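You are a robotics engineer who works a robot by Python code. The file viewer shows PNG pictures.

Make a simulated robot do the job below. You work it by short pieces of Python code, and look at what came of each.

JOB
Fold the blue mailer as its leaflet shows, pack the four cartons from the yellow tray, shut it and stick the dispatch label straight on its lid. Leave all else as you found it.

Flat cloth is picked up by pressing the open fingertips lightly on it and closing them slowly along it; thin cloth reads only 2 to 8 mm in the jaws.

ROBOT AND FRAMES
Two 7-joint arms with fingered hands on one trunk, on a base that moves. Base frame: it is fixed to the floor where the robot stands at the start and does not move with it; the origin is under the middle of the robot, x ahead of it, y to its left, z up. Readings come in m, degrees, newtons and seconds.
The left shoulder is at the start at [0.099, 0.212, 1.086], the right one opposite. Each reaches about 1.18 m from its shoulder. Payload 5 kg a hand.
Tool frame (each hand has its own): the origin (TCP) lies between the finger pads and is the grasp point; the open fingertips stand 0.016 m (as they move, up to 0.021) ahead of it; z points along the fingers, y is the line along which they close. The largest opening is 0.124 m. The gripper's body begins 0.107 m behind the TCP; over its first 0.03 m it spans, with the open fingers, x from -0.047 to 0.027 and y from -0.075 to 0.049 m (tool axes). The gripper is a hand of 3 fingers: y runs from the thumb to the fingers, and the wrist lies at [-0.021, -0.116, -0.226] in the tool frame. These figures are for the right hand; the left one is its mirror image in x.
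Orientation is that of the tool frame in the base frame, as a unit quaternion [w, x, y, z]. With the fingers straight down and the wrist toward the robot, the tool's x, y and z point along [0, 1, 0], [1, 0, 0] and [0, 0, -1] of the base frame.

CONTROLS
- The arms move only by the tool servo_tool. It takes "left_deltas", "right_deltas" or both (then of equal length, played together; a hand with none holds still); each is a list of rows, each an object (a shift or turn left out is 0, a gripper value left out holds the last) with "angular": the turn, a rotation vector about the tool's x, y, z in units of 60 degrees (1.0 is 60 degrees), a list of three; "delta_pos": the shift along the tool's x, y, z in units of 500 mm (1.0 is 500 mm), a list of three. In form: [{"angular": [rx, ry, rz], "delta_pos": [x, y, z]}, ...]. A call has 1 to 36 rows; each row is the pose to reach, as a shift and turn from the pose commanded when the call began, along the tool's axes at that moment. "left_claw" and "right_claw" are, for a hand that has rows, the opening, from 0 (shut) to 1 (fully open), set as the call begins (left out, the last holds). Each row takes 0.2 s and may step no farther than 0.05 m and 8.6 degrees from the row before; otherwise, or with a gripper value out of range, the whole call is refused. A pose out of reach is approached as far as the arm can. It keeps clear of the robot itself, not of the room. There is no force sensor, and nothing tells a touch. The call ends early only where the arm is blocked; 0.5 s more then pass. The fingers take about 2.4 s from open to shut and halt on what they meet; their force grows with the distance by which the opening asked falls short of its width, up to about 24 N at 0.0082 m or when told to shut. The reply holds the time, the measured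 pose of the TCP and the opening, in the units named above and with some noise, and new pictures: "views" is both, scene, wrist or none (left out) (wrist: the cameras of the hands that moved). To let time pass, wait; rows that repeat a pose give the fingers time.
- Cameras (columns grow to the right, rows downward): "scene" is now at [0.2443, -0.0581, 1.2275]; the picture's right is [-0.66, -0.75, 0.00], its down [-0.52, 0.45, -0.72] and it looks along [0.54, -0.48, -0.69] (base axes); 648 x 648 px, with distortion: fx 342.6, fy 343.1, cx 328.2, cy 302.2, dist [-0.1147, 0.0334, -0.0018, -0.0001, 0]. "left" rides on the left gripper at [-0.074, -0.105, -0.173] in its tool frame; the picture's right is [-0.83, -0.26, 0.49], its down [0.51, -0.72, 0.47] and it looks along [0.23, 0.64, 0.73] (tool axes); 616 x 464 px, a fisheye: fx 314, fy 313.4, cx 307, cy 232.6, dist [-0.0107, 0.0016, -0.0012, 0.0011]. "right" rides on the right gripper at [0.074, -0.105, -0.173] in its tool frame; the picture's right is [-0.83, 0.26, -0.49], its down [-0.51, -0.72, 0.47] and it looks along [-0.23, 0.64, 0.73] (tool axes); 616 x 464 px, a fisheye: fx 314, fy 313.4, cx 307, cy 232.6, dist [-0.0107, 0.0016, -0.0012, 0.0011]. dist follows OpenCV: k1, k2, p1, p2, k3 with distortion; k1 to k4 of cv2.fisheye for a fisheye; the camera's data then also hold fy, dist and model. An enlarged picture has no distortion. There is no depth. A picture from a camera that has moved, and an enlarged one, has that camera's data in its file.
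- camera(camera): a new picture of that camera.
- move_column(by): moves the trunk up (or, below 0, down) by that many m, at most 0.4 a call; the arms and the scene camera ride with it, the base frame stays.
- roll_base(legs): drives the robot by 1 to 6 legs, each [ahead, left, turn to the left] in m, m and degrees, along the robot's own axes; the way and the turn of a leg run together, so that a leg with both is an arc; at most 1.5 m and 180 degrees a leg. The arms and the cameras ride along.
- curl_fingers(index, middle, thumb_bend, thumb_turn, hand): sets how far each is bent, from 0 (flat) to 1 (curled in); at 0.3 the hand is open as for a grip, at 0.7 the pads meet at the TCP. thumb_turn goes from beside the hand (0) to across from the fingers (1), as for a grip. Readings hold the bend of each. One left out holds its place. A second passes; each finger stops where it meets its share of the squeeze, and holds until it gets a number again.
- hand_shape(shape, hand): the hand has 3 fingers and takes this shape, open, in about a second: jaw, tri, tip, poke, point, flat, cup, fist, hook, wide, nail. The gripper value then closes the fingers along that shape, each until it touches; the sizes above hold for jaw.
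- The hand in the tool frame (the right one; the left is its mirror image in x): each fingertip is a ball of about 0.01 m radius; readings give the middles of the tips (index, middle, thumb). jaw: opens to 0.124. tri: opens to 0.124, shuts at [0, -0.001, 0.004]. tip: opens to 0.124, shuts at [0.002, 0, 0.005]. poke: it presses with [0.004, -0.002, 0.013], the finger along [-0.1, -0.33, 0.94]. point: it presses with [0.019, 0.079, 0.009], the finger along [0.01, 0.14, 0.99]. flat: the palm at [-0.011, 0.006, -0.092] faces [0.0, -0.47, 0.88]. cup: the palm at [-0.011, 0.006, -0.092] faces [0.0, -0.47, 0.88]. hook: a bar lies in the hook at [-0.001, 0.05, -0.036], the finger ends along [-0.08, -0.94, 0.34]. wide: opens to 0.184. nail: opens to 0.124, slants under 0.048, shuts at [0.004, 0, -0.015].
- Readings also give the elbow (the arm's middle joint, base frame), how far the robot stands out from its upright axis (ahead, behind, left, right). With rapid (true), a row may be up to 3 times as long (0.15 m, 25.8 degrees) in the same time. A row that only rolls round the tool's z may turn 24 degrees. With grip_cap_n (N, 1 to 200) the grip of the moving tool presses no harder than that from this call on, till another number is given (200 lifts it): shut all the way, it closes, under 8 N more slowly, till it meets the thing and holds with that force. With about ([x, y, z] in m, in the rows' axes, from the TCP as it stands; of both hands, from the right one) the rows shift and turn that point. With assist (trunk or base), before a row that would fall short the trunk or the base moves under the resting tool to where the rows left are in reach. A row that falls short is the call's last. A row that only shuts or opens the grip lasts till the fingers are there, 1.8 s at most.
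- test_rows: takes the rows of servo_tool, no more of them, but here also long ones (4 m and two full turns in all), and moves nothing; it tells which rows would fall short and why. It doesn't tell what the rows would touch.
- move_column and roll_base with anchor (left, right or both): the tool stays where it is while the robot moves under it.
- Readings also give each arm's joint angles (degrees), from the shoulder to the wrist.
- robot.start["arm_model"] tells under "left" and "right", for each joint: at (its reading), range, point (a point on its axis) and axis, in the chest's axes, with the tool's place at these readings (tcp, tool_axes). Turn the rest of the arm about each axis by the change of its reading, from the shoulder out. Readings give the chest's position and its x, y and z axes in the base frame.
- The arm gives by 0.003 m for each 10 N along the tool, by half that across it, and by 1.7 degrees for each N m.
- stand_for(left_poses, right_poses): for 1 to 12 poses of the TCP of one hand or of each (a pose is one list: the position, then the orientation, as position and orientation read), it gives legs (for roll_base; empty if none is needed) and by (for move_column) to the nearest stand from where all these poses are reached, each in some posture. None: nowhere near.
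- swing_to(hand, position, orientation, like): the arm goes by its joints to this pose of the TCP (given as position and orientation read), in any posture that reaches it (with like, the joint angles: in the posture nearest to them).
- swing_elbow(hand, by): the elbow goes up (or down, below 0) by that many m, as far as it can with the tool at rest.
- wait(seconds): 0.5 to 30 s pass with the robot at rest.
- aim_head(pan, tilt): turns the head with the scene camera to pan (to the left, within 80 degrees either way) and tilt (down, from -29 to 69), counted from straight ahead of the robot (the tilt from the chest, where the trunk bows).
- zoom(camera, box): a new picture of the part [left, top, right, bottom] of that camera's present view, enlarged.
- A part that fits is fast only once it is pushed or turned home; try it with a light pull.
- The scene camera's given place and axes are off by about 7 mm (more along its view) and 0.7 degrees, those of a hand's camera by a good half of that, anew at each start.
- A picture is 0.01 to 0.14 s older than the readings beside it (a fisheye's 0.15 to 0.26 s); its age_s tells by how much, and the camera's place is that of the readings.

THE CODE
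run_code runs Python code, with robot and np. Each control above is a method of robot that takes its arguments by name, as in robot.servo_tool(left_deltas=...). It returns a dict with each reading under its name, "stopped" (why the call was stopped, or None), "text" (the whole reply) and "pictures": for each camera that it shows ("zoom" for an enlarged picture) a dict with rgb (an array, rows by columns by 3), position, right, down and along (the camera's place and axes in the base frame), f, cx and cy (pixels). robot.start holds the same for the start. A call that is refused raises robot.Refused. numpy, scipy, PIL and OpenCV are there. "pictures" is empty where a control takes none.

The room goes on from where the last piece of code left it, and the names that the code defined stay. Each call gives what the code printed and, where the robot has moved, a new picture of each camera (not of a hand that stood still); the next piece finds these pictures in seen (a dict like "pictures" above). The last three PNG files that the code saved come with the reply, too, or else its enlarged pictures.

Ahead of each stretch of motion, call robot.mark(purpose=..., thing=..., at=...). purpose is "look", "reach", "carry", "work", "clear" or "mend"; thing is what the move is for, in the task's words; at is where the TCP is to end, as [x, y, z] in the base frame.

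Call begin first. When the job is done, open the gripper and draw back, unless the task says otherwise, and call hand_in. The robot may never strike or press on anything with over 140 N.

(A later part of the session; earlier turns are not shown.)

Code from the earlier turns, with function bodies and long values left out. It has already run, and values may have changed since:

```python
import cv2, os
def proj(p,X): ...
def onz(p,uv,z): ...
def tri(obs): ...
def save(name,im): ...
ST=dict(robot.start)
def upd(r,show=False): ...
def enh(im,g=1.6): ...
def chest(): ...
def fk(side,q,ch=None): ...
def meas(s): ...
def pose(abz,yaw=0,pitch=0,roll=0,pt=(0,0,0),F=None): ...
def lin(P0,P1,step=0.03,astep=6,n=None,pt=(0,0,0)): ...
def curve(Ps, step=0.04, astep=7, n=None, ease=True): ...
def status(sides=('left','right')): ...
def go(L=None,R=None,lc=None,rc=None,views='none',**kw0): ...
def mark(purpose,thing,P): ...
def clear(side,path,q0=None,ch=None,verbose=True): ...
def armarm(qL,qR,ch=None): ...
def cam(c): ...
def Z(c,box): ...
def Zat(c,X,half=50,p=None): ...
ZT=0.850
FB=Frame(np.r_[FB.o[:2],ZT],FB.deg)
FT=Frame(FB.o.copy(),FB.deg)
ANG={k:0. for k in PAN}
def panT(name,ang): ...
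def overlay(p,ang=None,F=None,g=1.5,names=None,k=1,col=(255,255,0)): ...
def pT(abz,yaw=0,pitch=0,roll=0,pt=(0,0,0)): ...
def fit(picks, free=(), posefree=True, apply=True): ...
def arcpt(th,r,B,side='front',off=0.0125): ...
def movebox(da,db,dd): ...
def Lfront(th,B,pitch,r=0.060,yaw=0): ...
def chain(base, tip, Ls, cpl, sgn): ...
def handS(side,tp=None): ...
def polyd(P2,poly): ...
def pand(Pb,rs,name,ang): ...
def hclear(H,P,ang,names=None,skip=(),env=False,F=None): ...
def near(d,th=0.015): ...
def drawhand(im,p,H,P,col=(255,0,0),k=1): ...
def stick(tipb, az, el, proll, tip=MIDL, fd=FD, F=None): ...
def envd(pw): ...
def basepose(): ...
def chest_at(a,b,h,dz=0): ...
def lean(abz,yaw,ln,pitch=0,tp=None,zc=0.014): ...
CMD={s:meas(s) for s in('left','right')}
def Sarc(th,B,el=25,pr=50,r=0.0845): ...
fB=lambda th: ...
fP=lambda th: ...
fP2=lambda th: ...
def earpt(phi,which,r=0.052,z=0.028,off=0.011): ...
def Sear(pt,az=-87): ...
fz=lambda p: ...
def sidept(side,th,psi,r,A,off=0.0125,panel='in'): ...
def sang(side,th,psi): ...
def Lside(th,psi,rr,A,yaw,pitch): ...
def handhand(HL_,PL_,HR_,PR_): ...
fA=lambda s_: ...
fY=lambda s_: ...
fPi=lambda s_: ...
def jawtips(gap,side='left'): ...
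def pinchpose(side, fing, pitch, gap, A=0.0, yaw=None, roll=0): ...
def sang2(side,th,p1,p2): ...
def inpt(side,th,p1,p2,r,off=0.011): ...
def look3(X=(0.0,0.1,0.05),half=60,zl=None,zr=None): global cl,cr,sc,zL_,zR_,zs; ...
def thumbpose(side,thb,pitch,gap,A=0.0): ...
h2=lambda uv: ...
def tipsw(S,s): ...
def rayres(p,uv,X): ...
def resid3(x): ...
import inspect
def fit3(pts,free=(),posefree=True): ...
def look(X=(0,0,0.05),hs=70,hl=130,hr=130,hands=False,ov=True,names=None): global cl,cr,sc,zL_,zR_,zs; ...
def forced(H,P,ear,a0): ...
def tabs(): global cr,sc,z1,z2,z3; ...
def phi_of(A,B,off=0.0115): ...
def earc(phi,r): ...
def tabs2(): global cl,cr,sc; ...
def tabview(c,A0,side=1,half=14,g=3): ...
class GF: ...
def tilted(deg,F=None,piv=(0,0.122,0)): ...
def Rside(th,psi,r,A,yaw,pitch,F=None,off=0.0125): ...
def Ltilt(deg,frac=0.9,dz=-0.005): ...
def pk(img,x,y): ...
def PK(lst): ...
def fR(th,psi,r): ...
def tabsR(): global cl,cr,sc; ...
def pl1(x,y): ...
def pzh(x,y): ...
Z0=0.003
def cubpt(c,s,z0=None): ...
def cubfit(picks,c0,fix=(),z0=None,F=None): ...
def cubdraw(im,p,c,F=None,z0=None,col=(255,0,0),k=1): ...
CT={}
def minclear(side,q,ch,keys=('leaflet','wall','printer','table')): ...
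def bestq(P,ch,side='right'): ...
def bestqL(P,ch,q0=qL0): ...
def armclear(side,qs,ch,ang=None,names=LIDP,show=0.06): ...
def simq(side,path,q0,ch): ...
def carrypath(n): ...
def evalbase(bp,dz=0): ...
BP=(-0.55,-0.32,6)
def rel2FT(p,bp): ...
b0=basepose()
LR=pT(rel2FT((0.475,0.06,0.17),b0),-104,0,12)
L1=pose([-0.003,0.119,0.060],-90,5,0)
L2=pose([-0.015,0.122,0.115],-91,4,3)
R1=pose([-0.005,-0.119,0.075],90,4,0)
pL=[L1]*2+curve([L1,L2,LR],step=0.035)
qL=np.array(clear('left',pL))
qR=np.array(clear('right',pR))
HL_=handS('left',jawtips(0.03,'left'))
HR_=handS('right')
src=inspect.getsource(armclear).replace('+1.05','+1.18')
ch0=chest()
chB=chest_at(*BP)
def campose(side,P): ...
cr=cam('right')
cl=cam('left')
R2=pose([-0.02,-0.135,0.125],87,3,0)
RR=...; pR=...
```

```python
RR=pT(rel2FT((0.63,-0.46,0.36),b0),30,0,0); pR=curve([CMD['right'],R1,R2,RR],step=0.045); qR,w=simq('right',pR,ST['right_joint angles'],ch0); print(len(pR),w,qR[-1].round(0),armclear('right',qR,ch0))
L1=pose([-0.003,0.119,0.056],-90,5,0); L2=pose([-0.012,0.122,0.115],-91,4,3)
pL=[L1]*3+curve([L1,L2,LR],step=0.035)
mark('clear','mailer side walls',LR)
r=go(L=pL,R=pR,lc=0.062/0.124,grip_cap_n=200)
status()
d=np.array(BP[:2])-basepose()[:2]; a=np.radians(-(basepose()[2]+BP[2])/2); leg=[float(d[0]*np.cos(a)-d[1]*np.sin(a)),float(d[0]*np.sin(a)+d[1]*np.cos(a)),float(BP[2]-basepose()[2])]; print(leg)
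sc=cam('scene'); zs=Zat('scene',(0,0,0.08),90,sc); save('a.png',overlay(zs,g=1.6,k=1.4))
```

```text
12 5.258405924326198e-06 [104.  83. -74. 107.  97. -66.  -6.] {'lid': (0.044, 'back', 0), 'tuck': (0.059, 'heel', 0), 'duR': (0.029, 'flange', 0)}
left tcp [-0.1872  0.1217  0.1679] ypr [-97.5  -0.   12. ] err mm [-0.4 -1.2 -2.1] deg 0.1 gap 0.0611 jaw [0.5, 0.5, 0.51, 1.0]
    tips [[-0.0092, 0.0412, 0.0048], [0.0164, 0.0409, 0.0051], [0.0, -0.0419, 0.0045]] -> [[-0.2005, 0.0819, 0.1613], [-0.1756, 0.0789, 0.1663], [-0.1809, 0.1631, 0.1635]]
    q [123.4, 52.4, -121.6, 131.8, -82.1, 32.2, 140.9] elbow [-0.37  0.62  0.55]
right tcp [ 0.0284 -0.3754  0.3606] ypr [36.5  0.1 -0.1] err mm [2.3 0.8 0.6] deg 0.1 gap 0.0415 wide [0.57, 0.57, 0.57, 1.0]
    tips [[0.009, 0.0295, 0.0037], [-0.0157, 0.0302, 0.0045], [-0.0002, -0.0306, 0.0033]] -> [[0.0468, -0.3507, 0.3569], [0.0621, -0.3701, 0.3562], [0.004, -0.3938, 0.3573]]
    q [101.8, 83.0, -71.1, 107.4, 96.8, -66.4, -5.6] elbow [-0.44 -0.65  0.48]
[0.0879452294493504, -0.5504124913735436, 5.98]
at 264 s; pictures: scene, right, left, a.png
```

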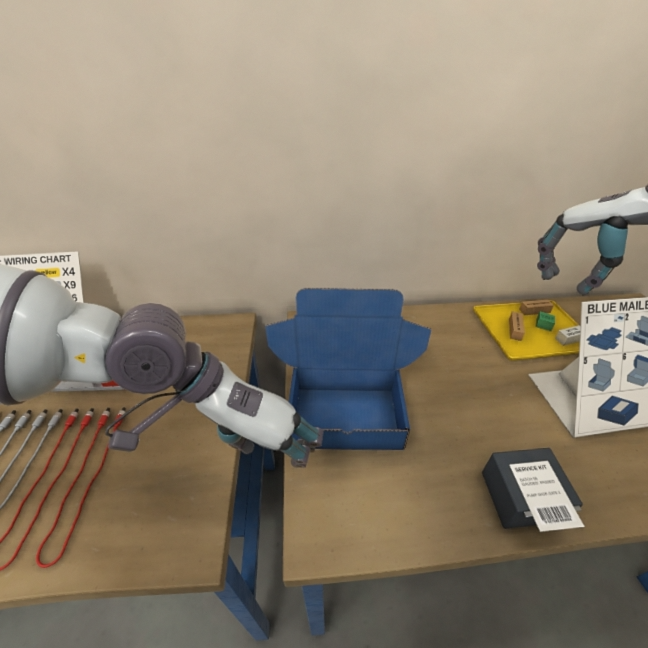

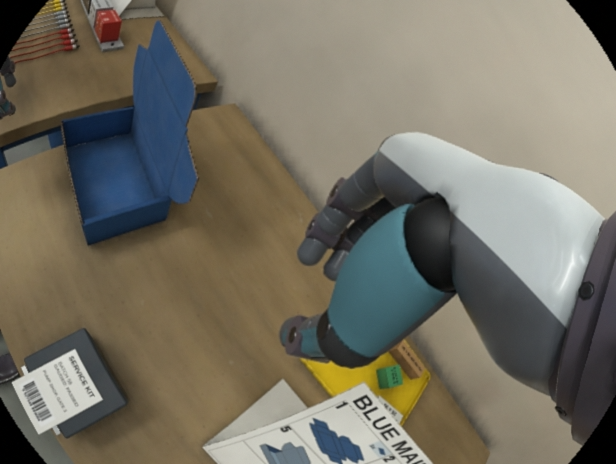

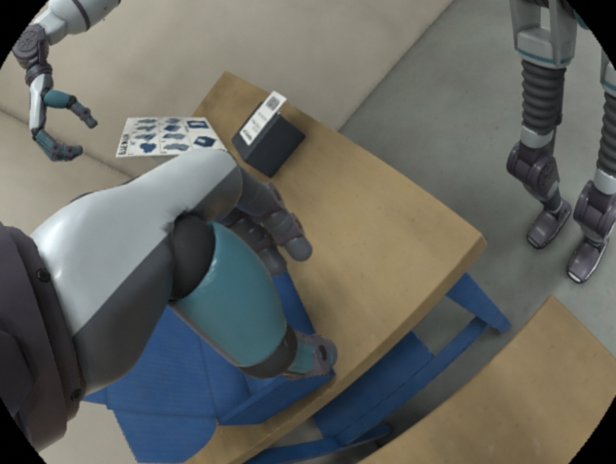

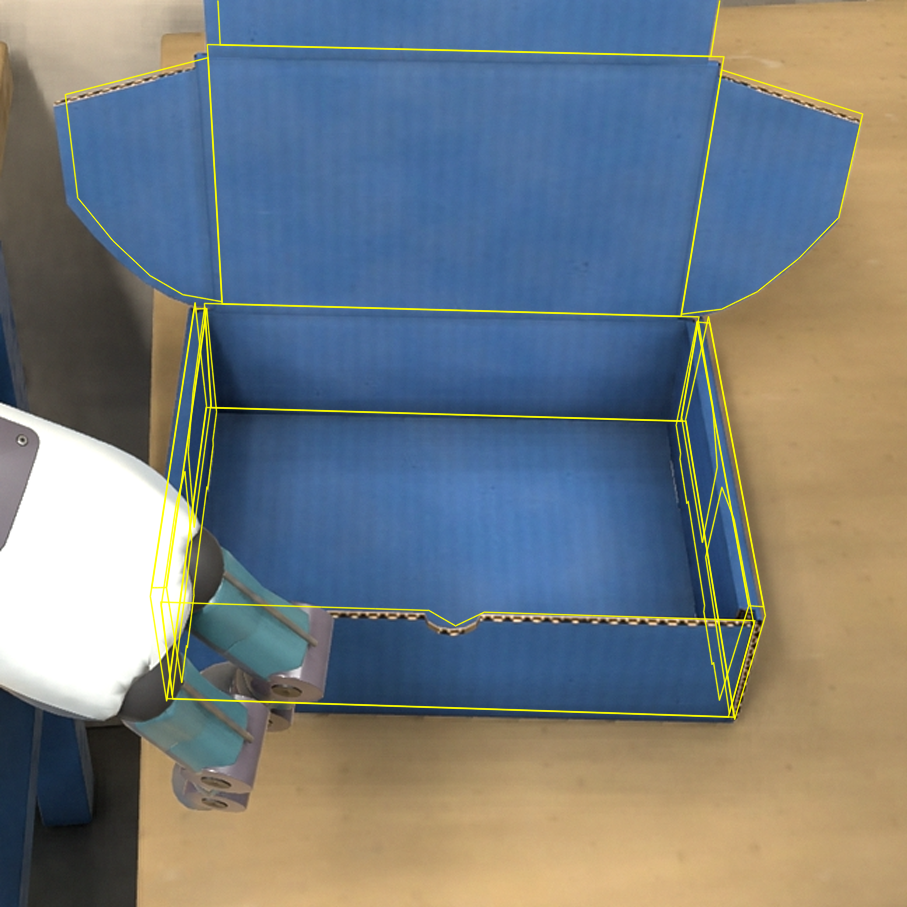

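```python
scA=cam('scene'); crA=cam('right'); clA=cam('left')
def ZT_(c,X,half,p): return Zat(c,FB.l(FT.w(X)),half,p)
trayA=ZT_('scene',(0.245,-0.49,0.02),48,scA); trayA2=ZT_('right',(0.28,-0.53,0.02),40,crA)
labA=ZT_('scene',(-0.26,-0.17,0.075),55,scA); labA2=ZT_('right',(-0.26,-0.17,0.075),60,crA); labA3=ZT_('left',(-0.26,-0.17,0.075),52,clA)
boxA=Zat('scene',(0,0,0.08),90,scA); boxA2=Zat('right',(0.02,0,0.12),110,crA)
save('a.png',np.hstack([cv2.resize(enh(trayA['rgb'],1.2),(900,900)),cv2.resize(enh(trayA2['rgb'],1.3),(900,900))]))
save('b.png',np.hstack([labA['rgb'][16:632],enh(labA2['rgb'],1.2),enh(labA3['rgb'],1.2)]))
save('c.png',np.hstack([enh(boxA['rgb'],1.6)[16:632],enh(boxA2['rgb'],1.8)]))
```

```text
at 264 s; pictures: a.png, b.png, c.png
```

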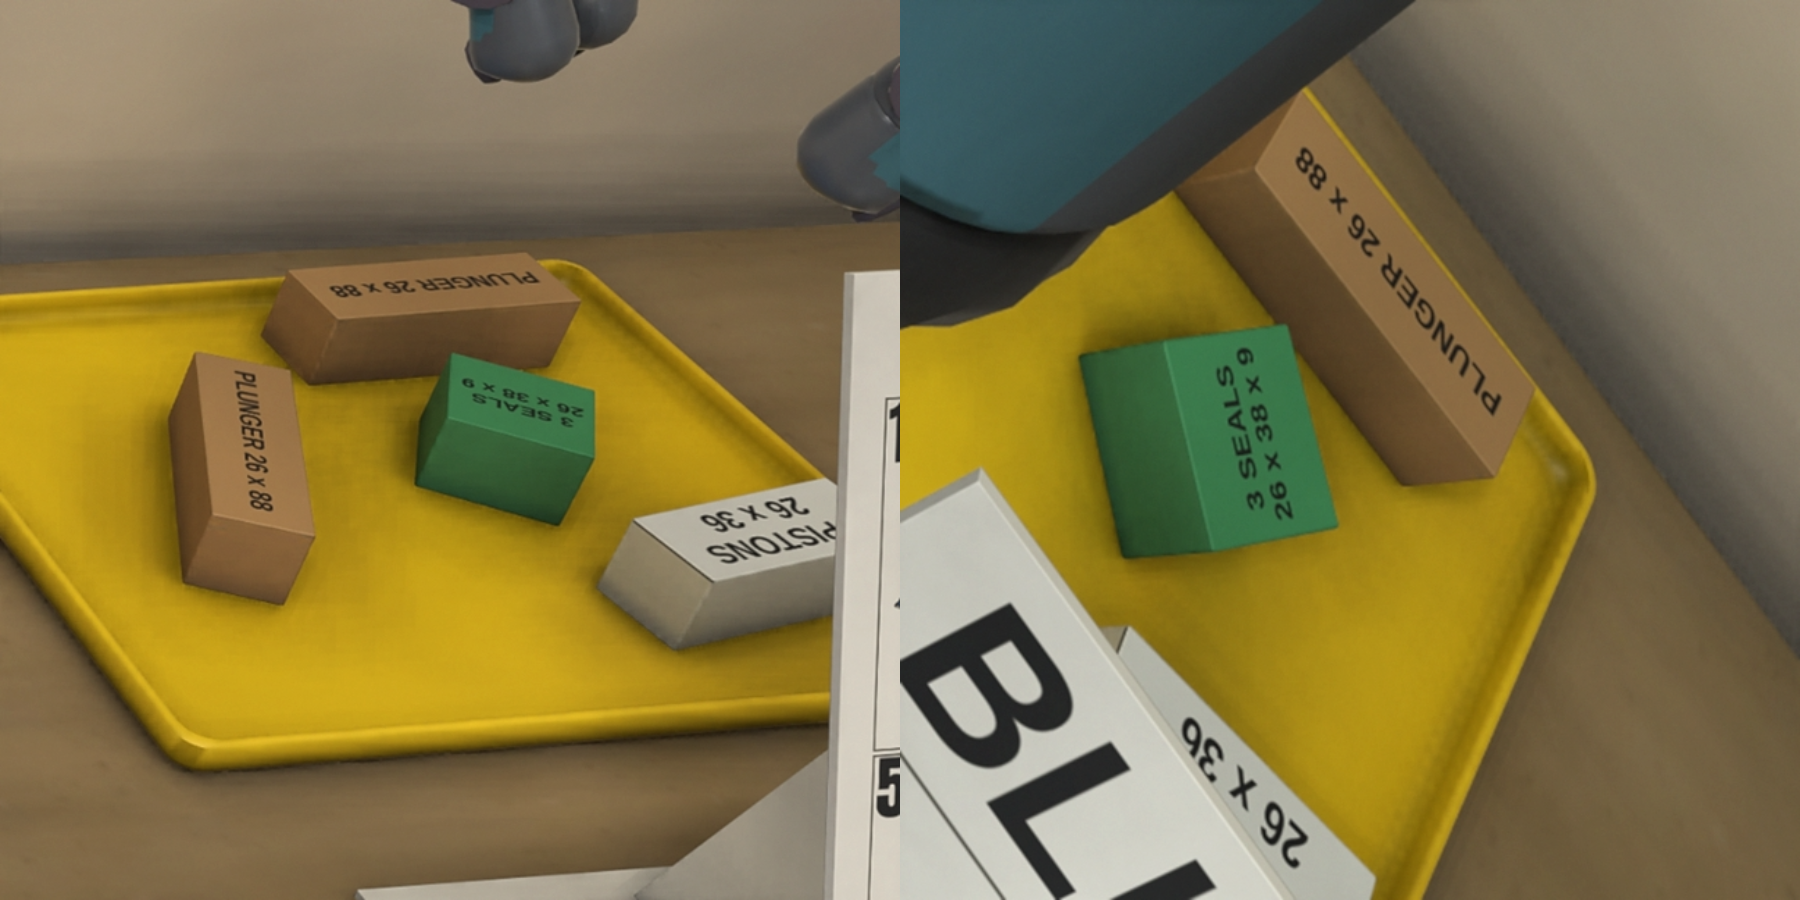

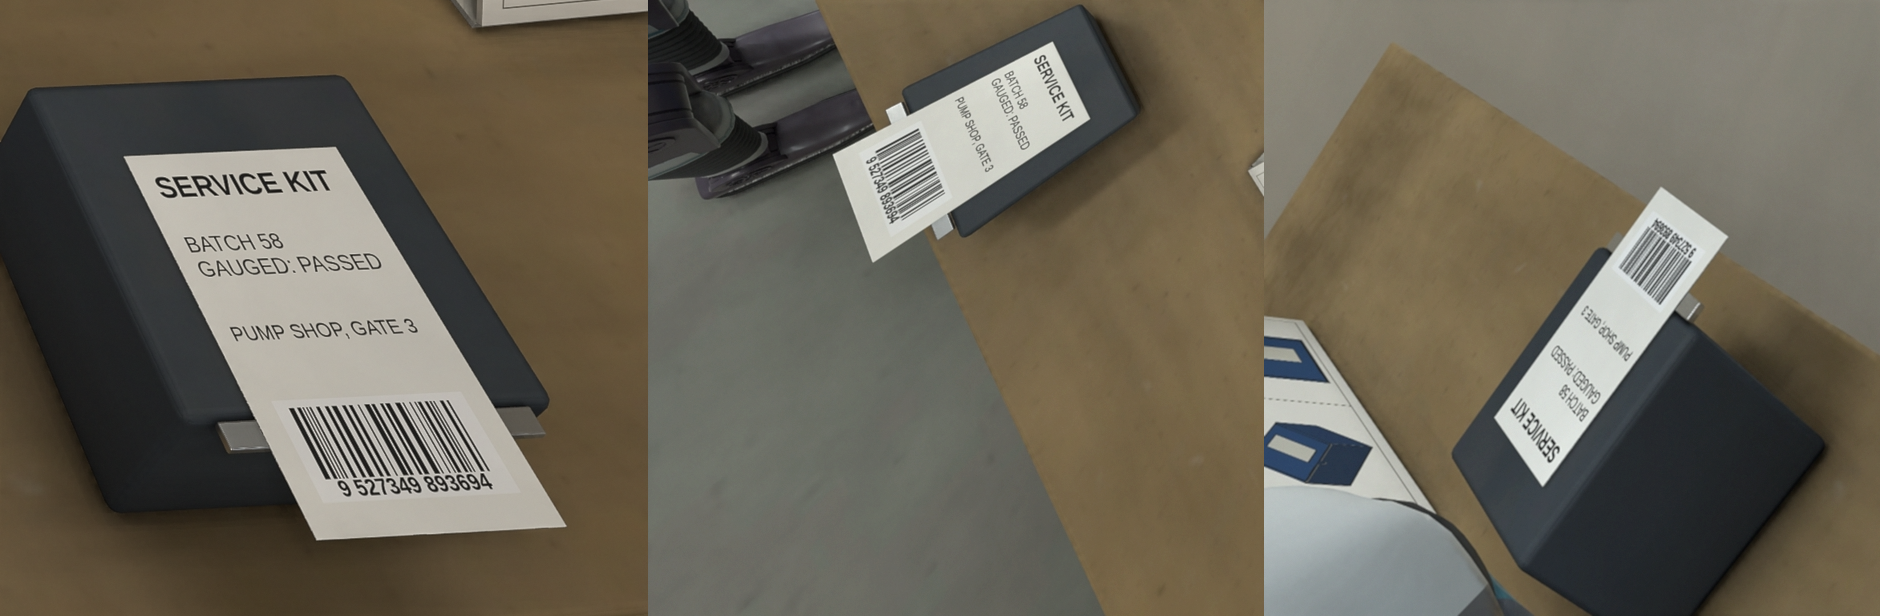

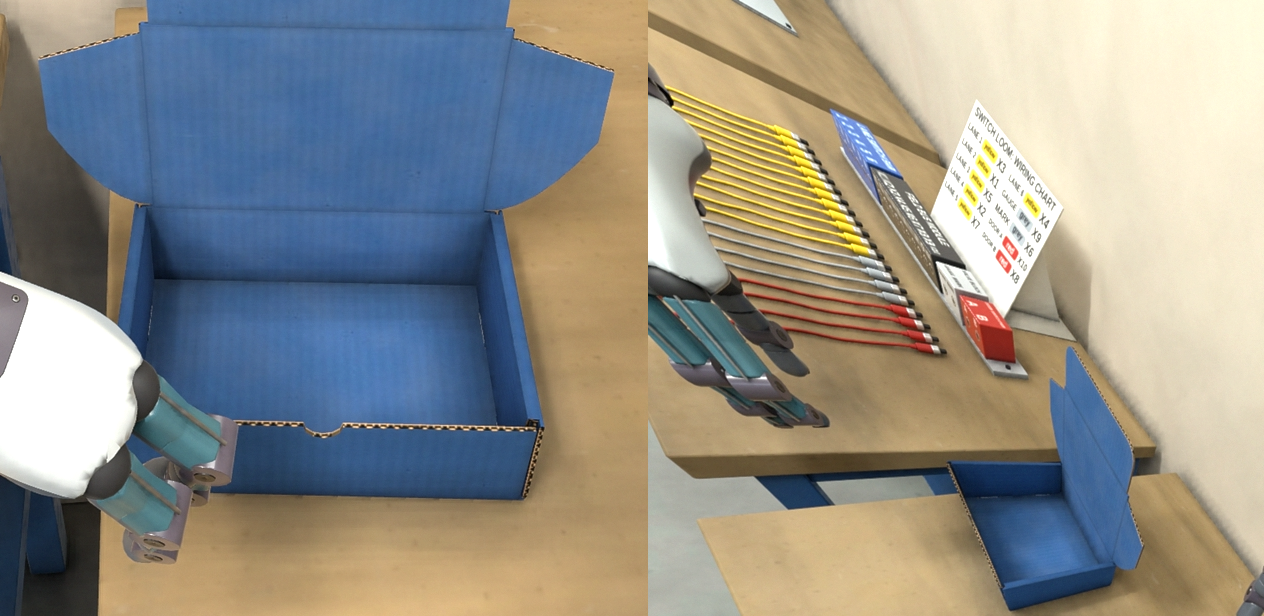

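```python
LAB={}
for n,a,b,c in(('BL',(124,156),(1053,42),(1543,487)),('BR',(336,147),(1090,119),(1495,417)),('FR',(566,526),(873,262),(1661,187)),('FL',(316,540),(833,154),(1727,236))):
    Xw,er=tri([(labA,(a[0],a[1]+16)),(labA2,(b[0]-648,b[1])),(labA3,(c[0]-1264,c[1]))]); LAB[n]=Xw; print(n,FT.l(Xw).round(4),er)
print([round(float(np.linalg.norm(LAB[a]-LAB[b])),4) for a,b in(('BL','BR'),('FL','FR'),('BL','FL'),('BR','FR'))])
s=fit([(boxA,'front',(-.1525,-.118),0,(536,429+16)),(boxA,'back',(.1525,-.118),0,(501,211+16)),(boxA,'back',(.1525,.118),0,(137,205+16)),(boxA,'duL',(.278,.173),0,(40,59+16)),(boxA,'duR',(.278,-.173),0,(613,71+16)),(boxA,'front',(-.1525,.011),0,(303,425+16)),(boxA,'outR',(-.08,-.1205),0,(526,497+16)),
 (boxA2,'front',(-.1525,.118),0,(948-648,464)),(boxA2,'front',(-.1525,-.118),0,(1003-648,585)),(boxA2,'duR',(.278,-.173),0,(1142-648,547))],free=('front','back','lid'))
mark('reach','cartons in the yellow tray',FT.w((-0.08,-0.21,0.17)))
r=upd(robot.roll_base(legs=[leg])); print(r['text'][:300]); print(basepose())
for s_ in('left','right'): CMD[s_]=meas(s_)
print(FT.l(meas('left')[0]),FT.l(meas('right')[0]))
```

```text
BL [-0.2074 -0.1327  0.0747] [0.0005, 0.0003, 0.0007]
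BR [-0.2105 -0.2087  0.0751] [0.0004, 0.0001, 0.0005]
FR [-0.3243 -0.2043  0.0749] [0.0008, 0.0002, 0.001]
FL [-0.3215 -0.128   0.0752] [0.0012, 0.0002, 0.0013]
[0.076, 0.0763, 0.1142, 0.1139]
pose [-0.0208  0.1435 -5.9769] {'front': 87.8, 'back': 90.9, 'lid': 0.1} res mm [1.6 3.4 3.  0.9 0.7 2.3 1.7 1.9 3.6 1.7]
t: 269.6
left_position: [0.7437, -0.5473, 1.019]
left_orientation: [0.018, 0.98, -0.17, 0.104]
left_finger_gap: 0.0611
left_shape: jaw
left_bend: [0.5, 0.5, 0.51, 1.0]
left_fingertips: [[-0.0092, 0.0412, 0.0048], [0.0164, 0.0409, 0.0051], [0.0, -0.0419, 0.0045]]
left_joint angles: [123.4, 52.4, -121
[-0.5482 -0.3163  5.82  ]
[-0.0855 -0.2101  0.169 ] [ 0.124  -0.7095  0.3596]
at 270 s; pictures: scene, right, left
```

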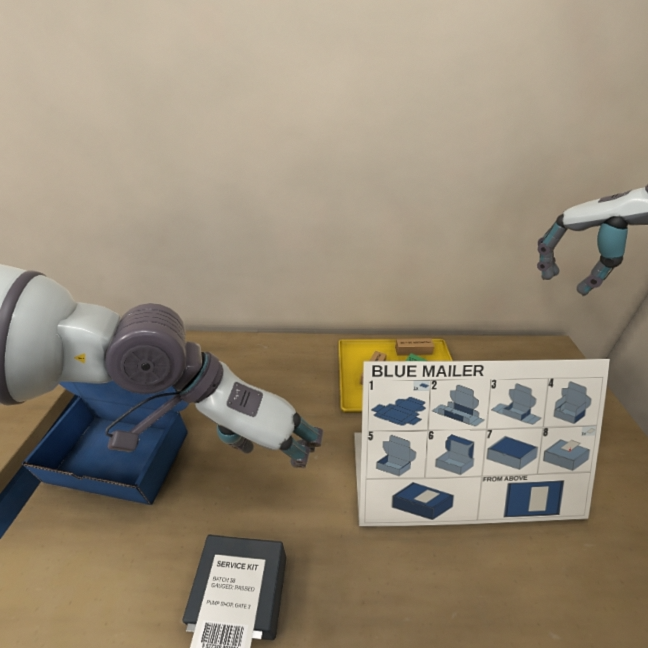

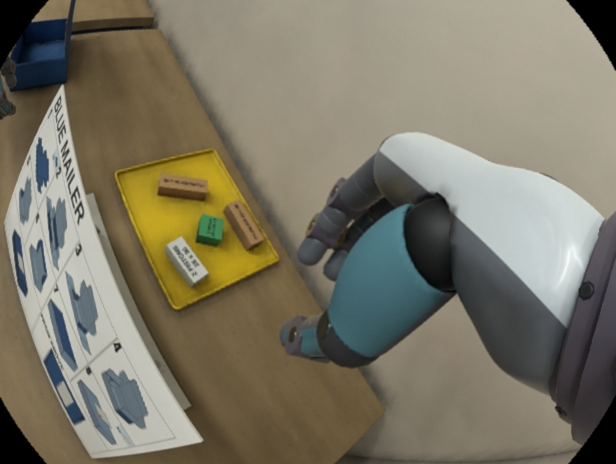

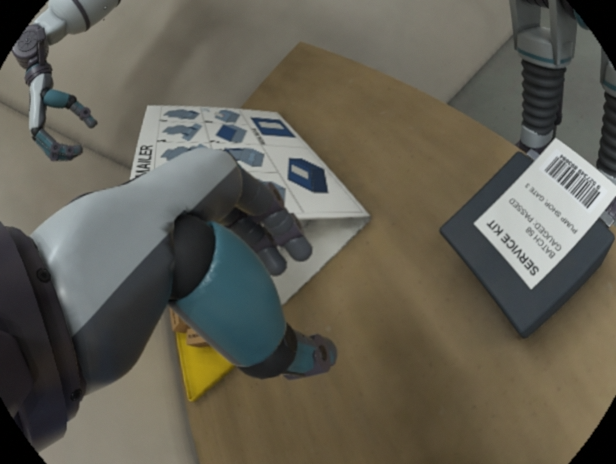

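```python
scB=cam('scene'); crB=cam('right'); clB=cam('left')
trayB=ZT_('right',(0.24,-0.5,0.02),68,crB); trayB2=ZT_('scene',(0.29,-0.48,0.02),42,scB)
save('a.png',np.hstack([cv2.resize(enh(trayB['rgb'],1.2),(1000,1000),interpolation=cv2.INTER_CUBIC),np.pad(trayB2['rgb'],((0,352),(0,0),(0,0)))]))
lf=[Z('scene',b) for b in([422,422,482,482],[482,422,542,482],[540,418,604,482],[385,466,455,536],[495,462,571,538])]
save('b.png',np.hstack([enh(z['rgb'],1.2) for z in lf[:3]])); save('c.png',np.hstack([enh(z['rgb'],1.2) for z in lf[3:]]))
```

```text
at 270 s; pictures: a.png, b.png, c.png
```

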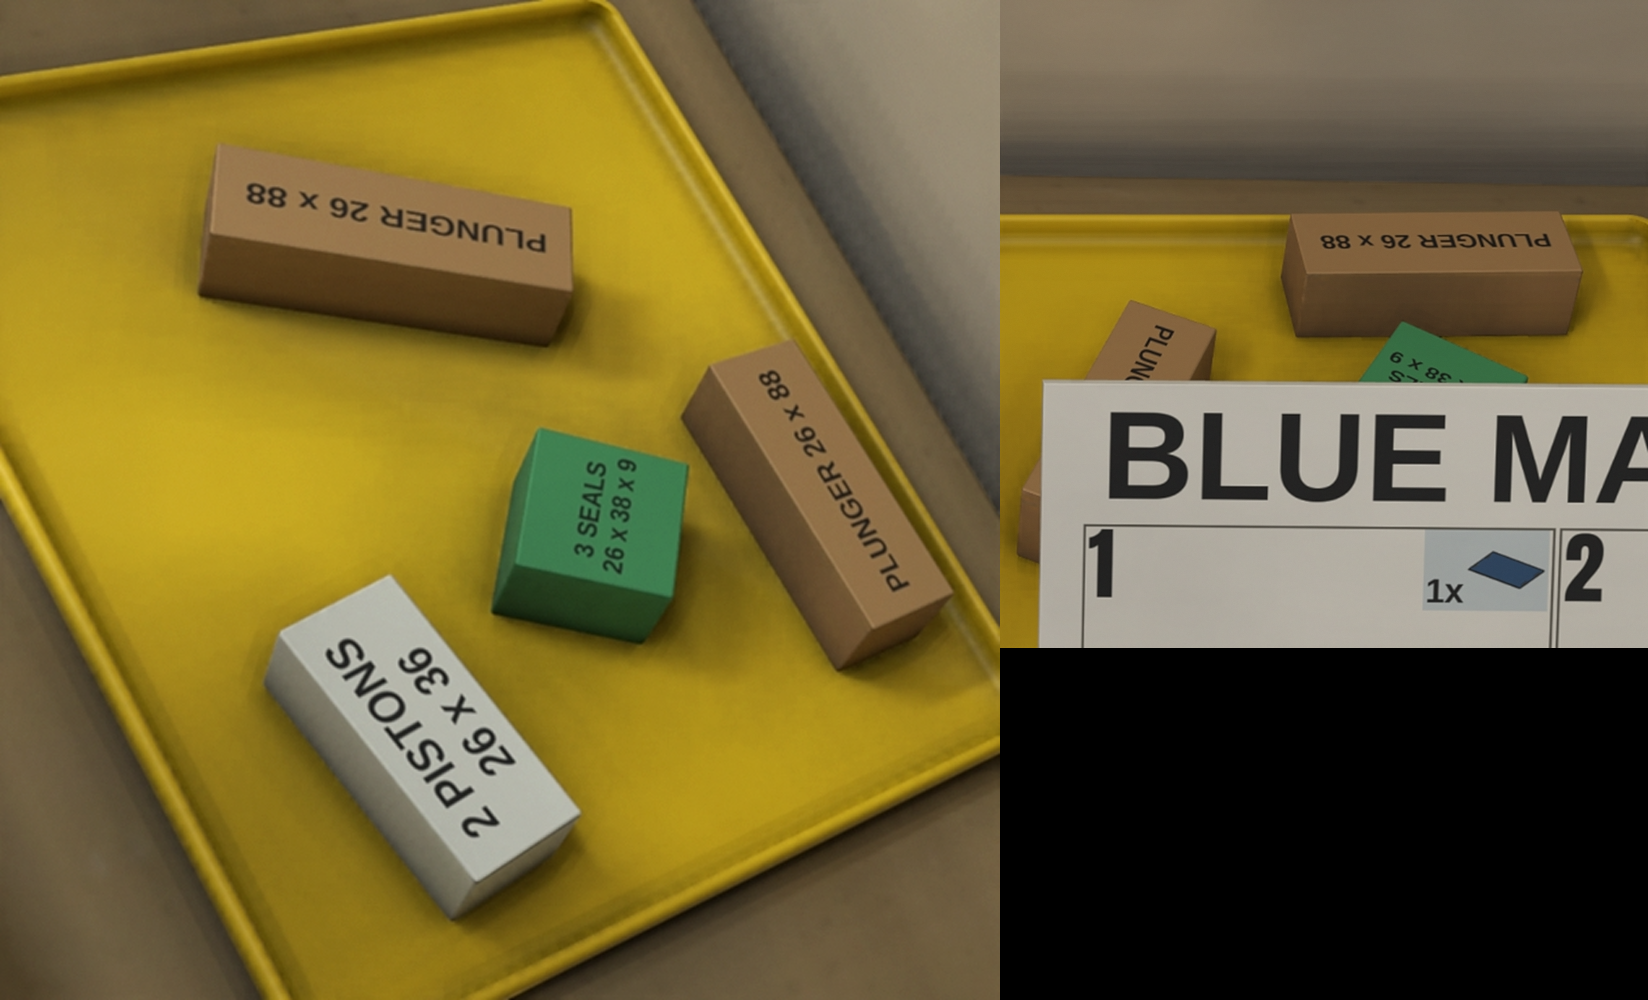

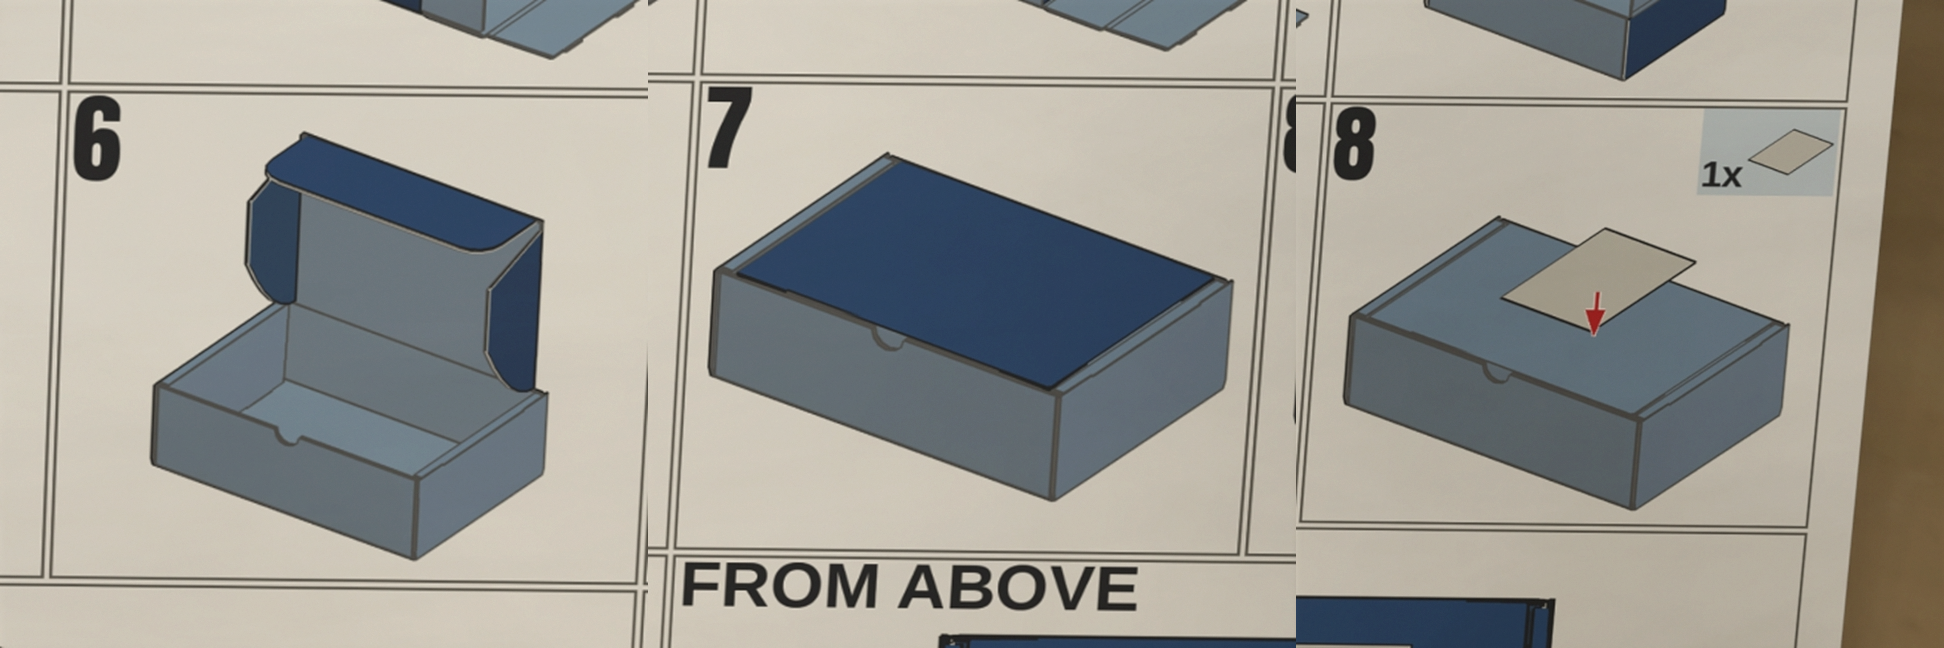

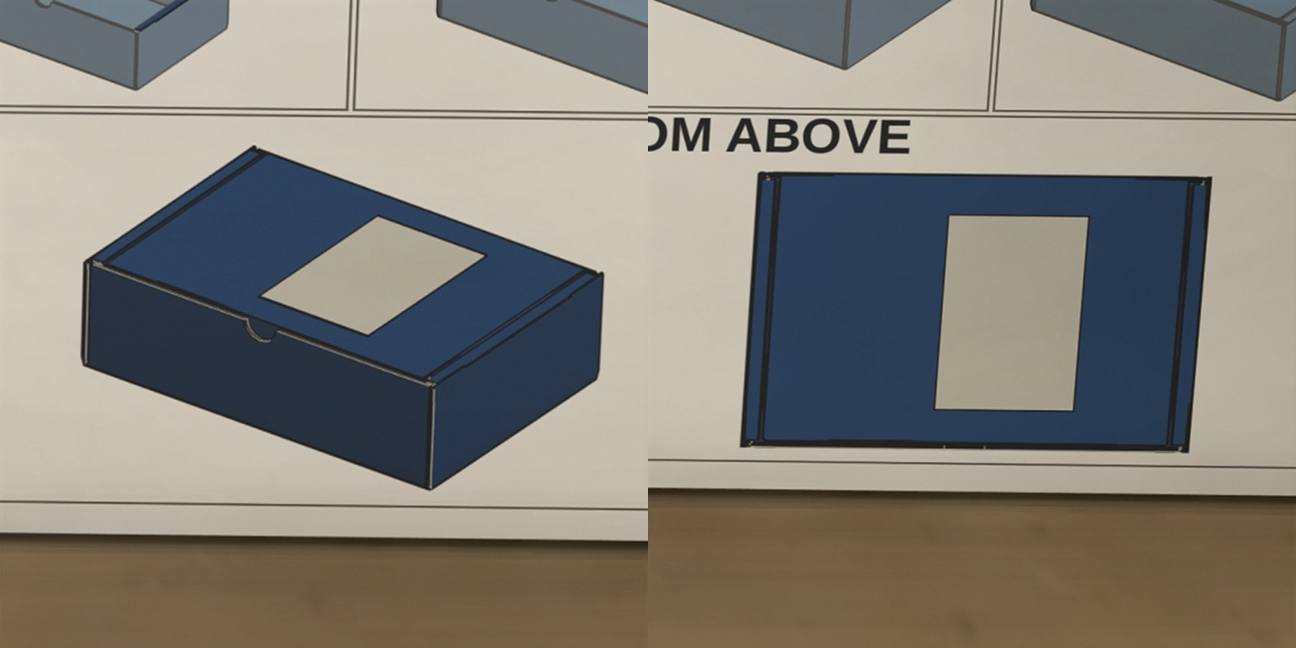

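```python
Hh=cv2.getPerspectiveTransform(np.float32([(759,172),(1212,177),(1189,452),(740,446)]),np.float32([(0.0805,0.122),(0.0805,-0.122),(-0.0805,-0.122),(-0.0805,0.122)]))
LABT=cv2.perspectiveTransform(np.float32([[(949,215),(1089,216),(1073,411),(934,409)]]),Hh)[0]; print('label on lid',LABT.round(4),LABT.mean(0).round(4))
def a1(x,y): return (trayA,((x+0.5)*648/900-0.5,(y+0.5)*648/900-0.5))
def a2(x,y): return (trayA2,((x-900+0.5)*616/900-0.5,(y+0.5)*616/900-0.5))
def b1(x,y): return (trayB,((x+0.5)*0.616-0.5,(y+0.5)*0.616-0.5))
def b2(x,y): return (trayB2,(x-1000,y))
CP={}
CP['brownB']=[((-1,1,1),a1(288,269)),((1,1,1),a1(530,253)),((1,-1,1),a1(581,300)),((-1,-1,1),a1(336,319)),((-1,1,0),a1(262,335)),((-1,-1,0),a1(309,384)),((1,-1,0),a1(549,366)),
 ((-1,1,1),a2(1301,92)),((-1,-1,1),a2(1255,168)),((1,1,1),a2(1536,391)),((1,-1,1),a2(1494,478)),((1,-1,0),a2(1403,484)),
 ((-1,1,1),b1(794,340)),((-1,-1,1),b1(712,367)),((1,1,1),b1(952,596)),((1,-1,1),b1(872,630)),((1,-1,0),b1(839,670)),((-1,-1,0),b1(682,416)),
 ((-1,1,1),b2(1291,214)),((1,1,1),b2(1560,211)),((1,-1,1),b2(1582,270)),((-1,-1,1),b2(1305,273)),((-1,-1,0),b2(1296,337)),((1,-1,0),b2(1567,334))]
CP['brownA']=[((1,1,1),a1(195,352)),((1,-1,1),a1(290,370)),((-1,1,1),a1(213,515)),((-1,-1,1),a1(315,536)),((-1,1,0),a1(183,583)),((-1,-1,0),a1(283,605)),((1,1,0),a1(168,420)),
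 ((-1,1,1),b1(218,144)),((1,1,1),b1(571,208)),((1,-1,1),b1(573,291)),((-1,-1,1),b1(211,233)),((-1,-1,0),b1(199,294)),((1,-1,0),b1(549,345)),((1,1,1),b2(1131,300)),((1,-1,1),b2(1216,329))]
CP['green']=[((1,1,1),a1(452,352)),((1,-1,1),a1(595,390)),((-1,-1,1),a1(594,457)),((-1,1,1),a1(448,417)),((-1,1,0),a1(416,484)),((-1,-1,0),a1(560,525)),
 ((1,1,1),a2(1286,324)),((1,-1,1),a2(1338,526)),((-1,-1,1),a2(1212,550)),((-1,1,1),a2(1165,341)),((-1,1,0),a2(1080,356)),((-1,-1,0),a2(1124,558)),
 ((1,1,1),b1(689,464)),((1,-1,1),b1(672,595)),((-1,-1,1),b1(518,564)),((-1,1,1),b1(540,428)),((-1,-1,0),b1(492,612)),((1,-1,0),b1(643,643)),((1,1,1),b2(1402,322))]
CP['white']=[((-1,1,1),a1(635,520)),((-1,-1,1),a1(715,581)),((-1,1,0),a1(598,585)),((-1,-1,0),a1(678,649)),((-1,1,1),a2(1128,627)),((1,1,1),a2(1375,878)),
 ((-1,1,1),b1(390,575)),((-1,-1,1),b1(280,633)),((1,1,1),b1(580,814)),((1,-1,1),b1(476,883)),((1,-1,0),b1(454,919)),((-1,-1,0),b1(265,682))]
for n in CT: CT[n]=cubfit(CP[n],CT[n])
print('tray corner TL',FT.l(tri([b1(600,2),(trayA,(0,0))])[0]) if False else '')
for nm,o in(('right rim',[b1(760,868)]),('right rim2',[b1(540,975)]),('back rim',[b1(880,470)])): print(nm,FT.l(onz(o[0][0],o[0][1],ZT+0.010)).round(3))
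```

```text
label on lid [[ 0.0567  0.0178]
 [ 0.057  -0.0577]
 [-0.0572 -0.0574]
 [-0.0571  0.018 ]] [-0.0002 -0.0198]
[  0.3168  -0.5243 -88.0605   0.0974   0.0303   0.0328] res [2.3 3.3 2.6 1.5 3.9 3.6 4.2 1.5 1.4 1.2 1.7 1.2 0.1 0.8 0.6 1.1 1.5 1.1 1.5 1.  1.2 2.1 0.9 0.8]
[  0.2335  -0.4062 -25.3468   0.0967   0.0306   0.0333] res [0.9 1.7 0.  0.7 1.9 2.2 2.4 0.7 0.1 0.4 0.7 1.9 1.5 1.8 1.7]
[  0.2453  -0.5123 -33.5707   0.0421   0.0451   0.0335] res [2.2 2.4 1.3 1.4 3.5 3.6 1.5 1.5 2.2 1.7 1.  0.6 0.6 0.2 0.5 0.5 1.5 1.2 1.5]
[  0.1747  -0.5546 -79.0776   0.0797   0.0319   0.0328] res [1.3 1.3 3.7 3.6 2.3 1.  1.3 1.1 0.6 0.9 1.  2. ]
tray corner TL 
right rim [[ 0.247 -0.62   0.01 ]]
right rim2 [[ 0.178 -0.621  0.01 ]]
back rim [[ 0.351 -0.516  0.01 ]]
at 270 s; pictures: none, as the robot has not moved
```

```python
ptG=np.array([0.002,0,0.0045])
PICK={'brownA':(-115.3,-4,12),'brownB':(-88,2,17),'green':(-121,0,20),'white':(-79,0,-3)}
PLACE={'brownA':((0.008,0.060),(-90,-5,12)),'brownB':((0.050,-0.030),(-90,3,19)),'green':((0.008,-0.022),(-90,0,20)),'white':((-0.035,-0.026),(-90,1,-1))}
def grasp(n,z=0.0205): return pT([CT[n][0],CT[n][1],z],*PICK[n],pt=ptG)
def up(P,d): return (P[0]-P[1][:,2]*d*0.5+np.array([0,0,d*0.5]),P[1])
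def cartclear(H,P,skip=()):
    nm,c,rs=H; W=FT.l(c@P[1].T+P[0]); out={}
    for n,ct in CT.items():
        if n in skip: continue
        y=np.radians(ct[2]); Rz=np.array([[np.cos(y),np.sin(y),0],[-np.sin(y),np.cos(y),0],[0,0,1]]); Lc=(W-[ct[0],ct[1],Z0+ct[5]/2])@Rz.T
        d=np.linalg.norm(np.maximum(np.abs(Lc)-ct[3:]/2,0),axis=1)-rs; out[n]=(round(float(d.min()),4),nm[d.argmin()])
    return out
def pathcheck(side,path,H,q0=None,cart=True,skip=(),th=0.02):
    ch=chest(); q,w=simq(side,path,q0 if q0 is not None else ST[side+'_joint angles'],ch); best={}
    for i,P in enumerate(path):
        d=hclear(H,P,ANG,env=True); 
        if cart: d.update(cartclear(H,P,skip))
        for k,v in d.items():
            if k not in best or v[0]<best[k][0]: best[k]=(v[0],v[1],i)
    print(len(path),'rows ik',round(w,4),'qend',q[-1].round(0),'|q6|min',np.abs(q[:,5]).min().round(0),'\n  hand',near(best,th),'\n  arm',armclear(side,q,ch,show=0.05)); return q
G=grasp('brownA'); G1=up(G,0.045)
V2=pT([0.03,-0.235,0.145],-102,-1,13); V1=pT([0.17,-0.335,0.11],-110,-3,13)
pth=curve([CMD['left'],V2,V1,G1],step=0.045)
q=pathcheck('left',pth+lin(G1,G,n=3),handS('left'))
armarm(q,[np.array(ST['right_joint angles'])])
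```

```text
14 rows ik 0.0 qend [  98.    8. -105.   59.  -56.   54.   91.] |q6|min 33.0 
  hand {'table': (0.0055, 'idxT', 13), 'brownA': (0.0151, 'thbT', 12), 'green': (0.0192, 'mid2', 13)} 
  arm {}
arm-arm (np.float64(0.341), 'arm0.00', 'back', 10)
at 270 s; pictures: none, as the robot has not moved
```

```python
G=grasp('brownA',0.022); G1=up(G,0.042)
pth=curve([CMD['left'],V2,V1,G1],step=0.045)
mark('reach','brown carton in the yellow tray',G)
r=go(L=pth)
def lookcart(n,hl=70,hr=45):
    global cl,cr,zL_,zR_
    cl=cam('left'); cr=cam('right'); X=(CT[n][0],CT[n][1],0.035)
    zL_=ZT_('left',X,hl,cl); zR_=ZT_('right',X,hr,cr); ims=[]
    for z in(zL_,zR_):
        im=np.ascontiguousarray(enh(z['rgb'],1.3))
        for c in CT.values(): cubdraw(im,z,c)
        drawhand(im,z,([n_ for n_ in 'abc'],np.array(ST['left_fingertips']),np.array([.0095,.0095,.011])),meas('left'),col=(0,0,255)); ims.append(im)
    save('a.png',np.hstack(ims))
lookcart('brownA',110); print(FT.l(meas('left')[0]),(meas('left')[0]-CMD['left'][0]).round(4))
```

```text
[ 0.2262 -0.4051  0.0671] [-0.0001 -0.0004 -0.0004]
at 272 s; pictures: scene, left, a.png
```

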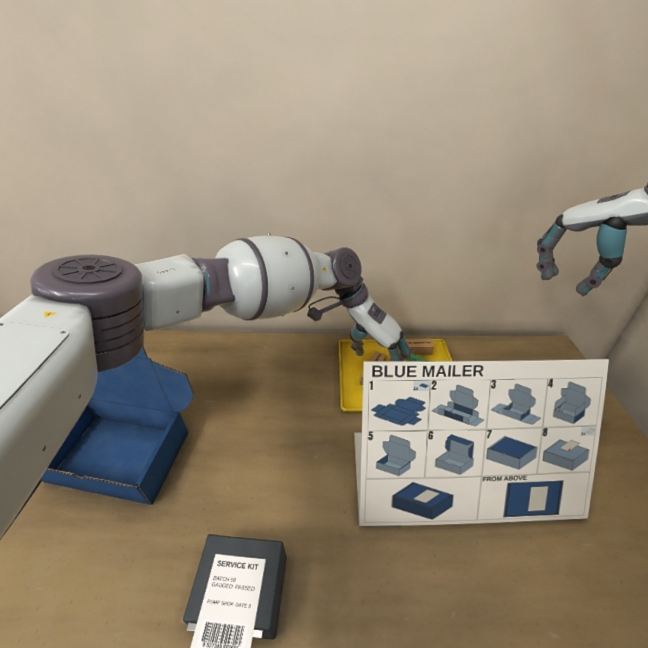

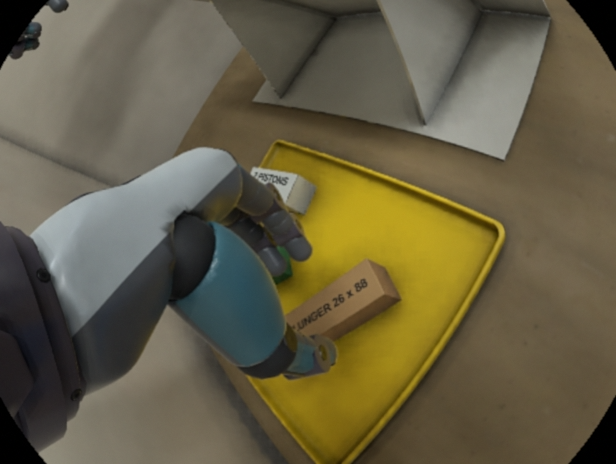

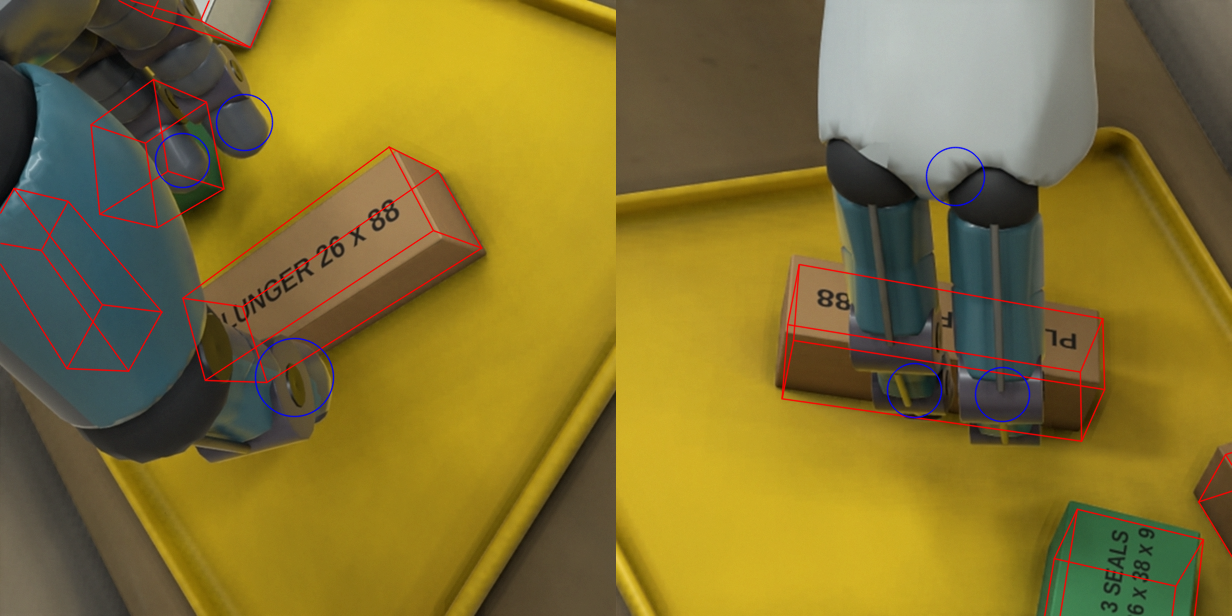

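```python
r=go(L=lin(G1,G,n=3))
r=go(L=[G],lc=0.0,grip_cap_n=200); print(ST['left_finger_gap'],ST['left_fingertips'])
G2=up(G,0.04)
mark('carry','brown carton into the mailer',pose([0.008,0.06,0.026],-90,0,0))
r=go(L=lin(G,G2,n=2)); print(ST['left_finger_gap'],ST['left_fingertips'],((meas('left')[0]-CMD['left'][0])*1000).round(1))
lookcart('brownA',110)
sc=cam('scene'); zs=Zat('scene',(0,0,0.05),95,sc); save('b.png',overlay(zs,g=1.8,k=1.4))
```

```text
0.0273 [[-0.0081, 0.0222, 0.0053], [0.0162, 0.0233, 0.003], [-0.0006, -0.0239, 0.0035]]
0.0257 [[-0.0081, 0.0222, 0.0053], [0.0159, 0.0222, 0.0049], [-0.0012, -0.0234, 0.0028]] [ 1.  -0.7 -0.6]
at 276 s; pictures: scene, left, a.png, b.png
```

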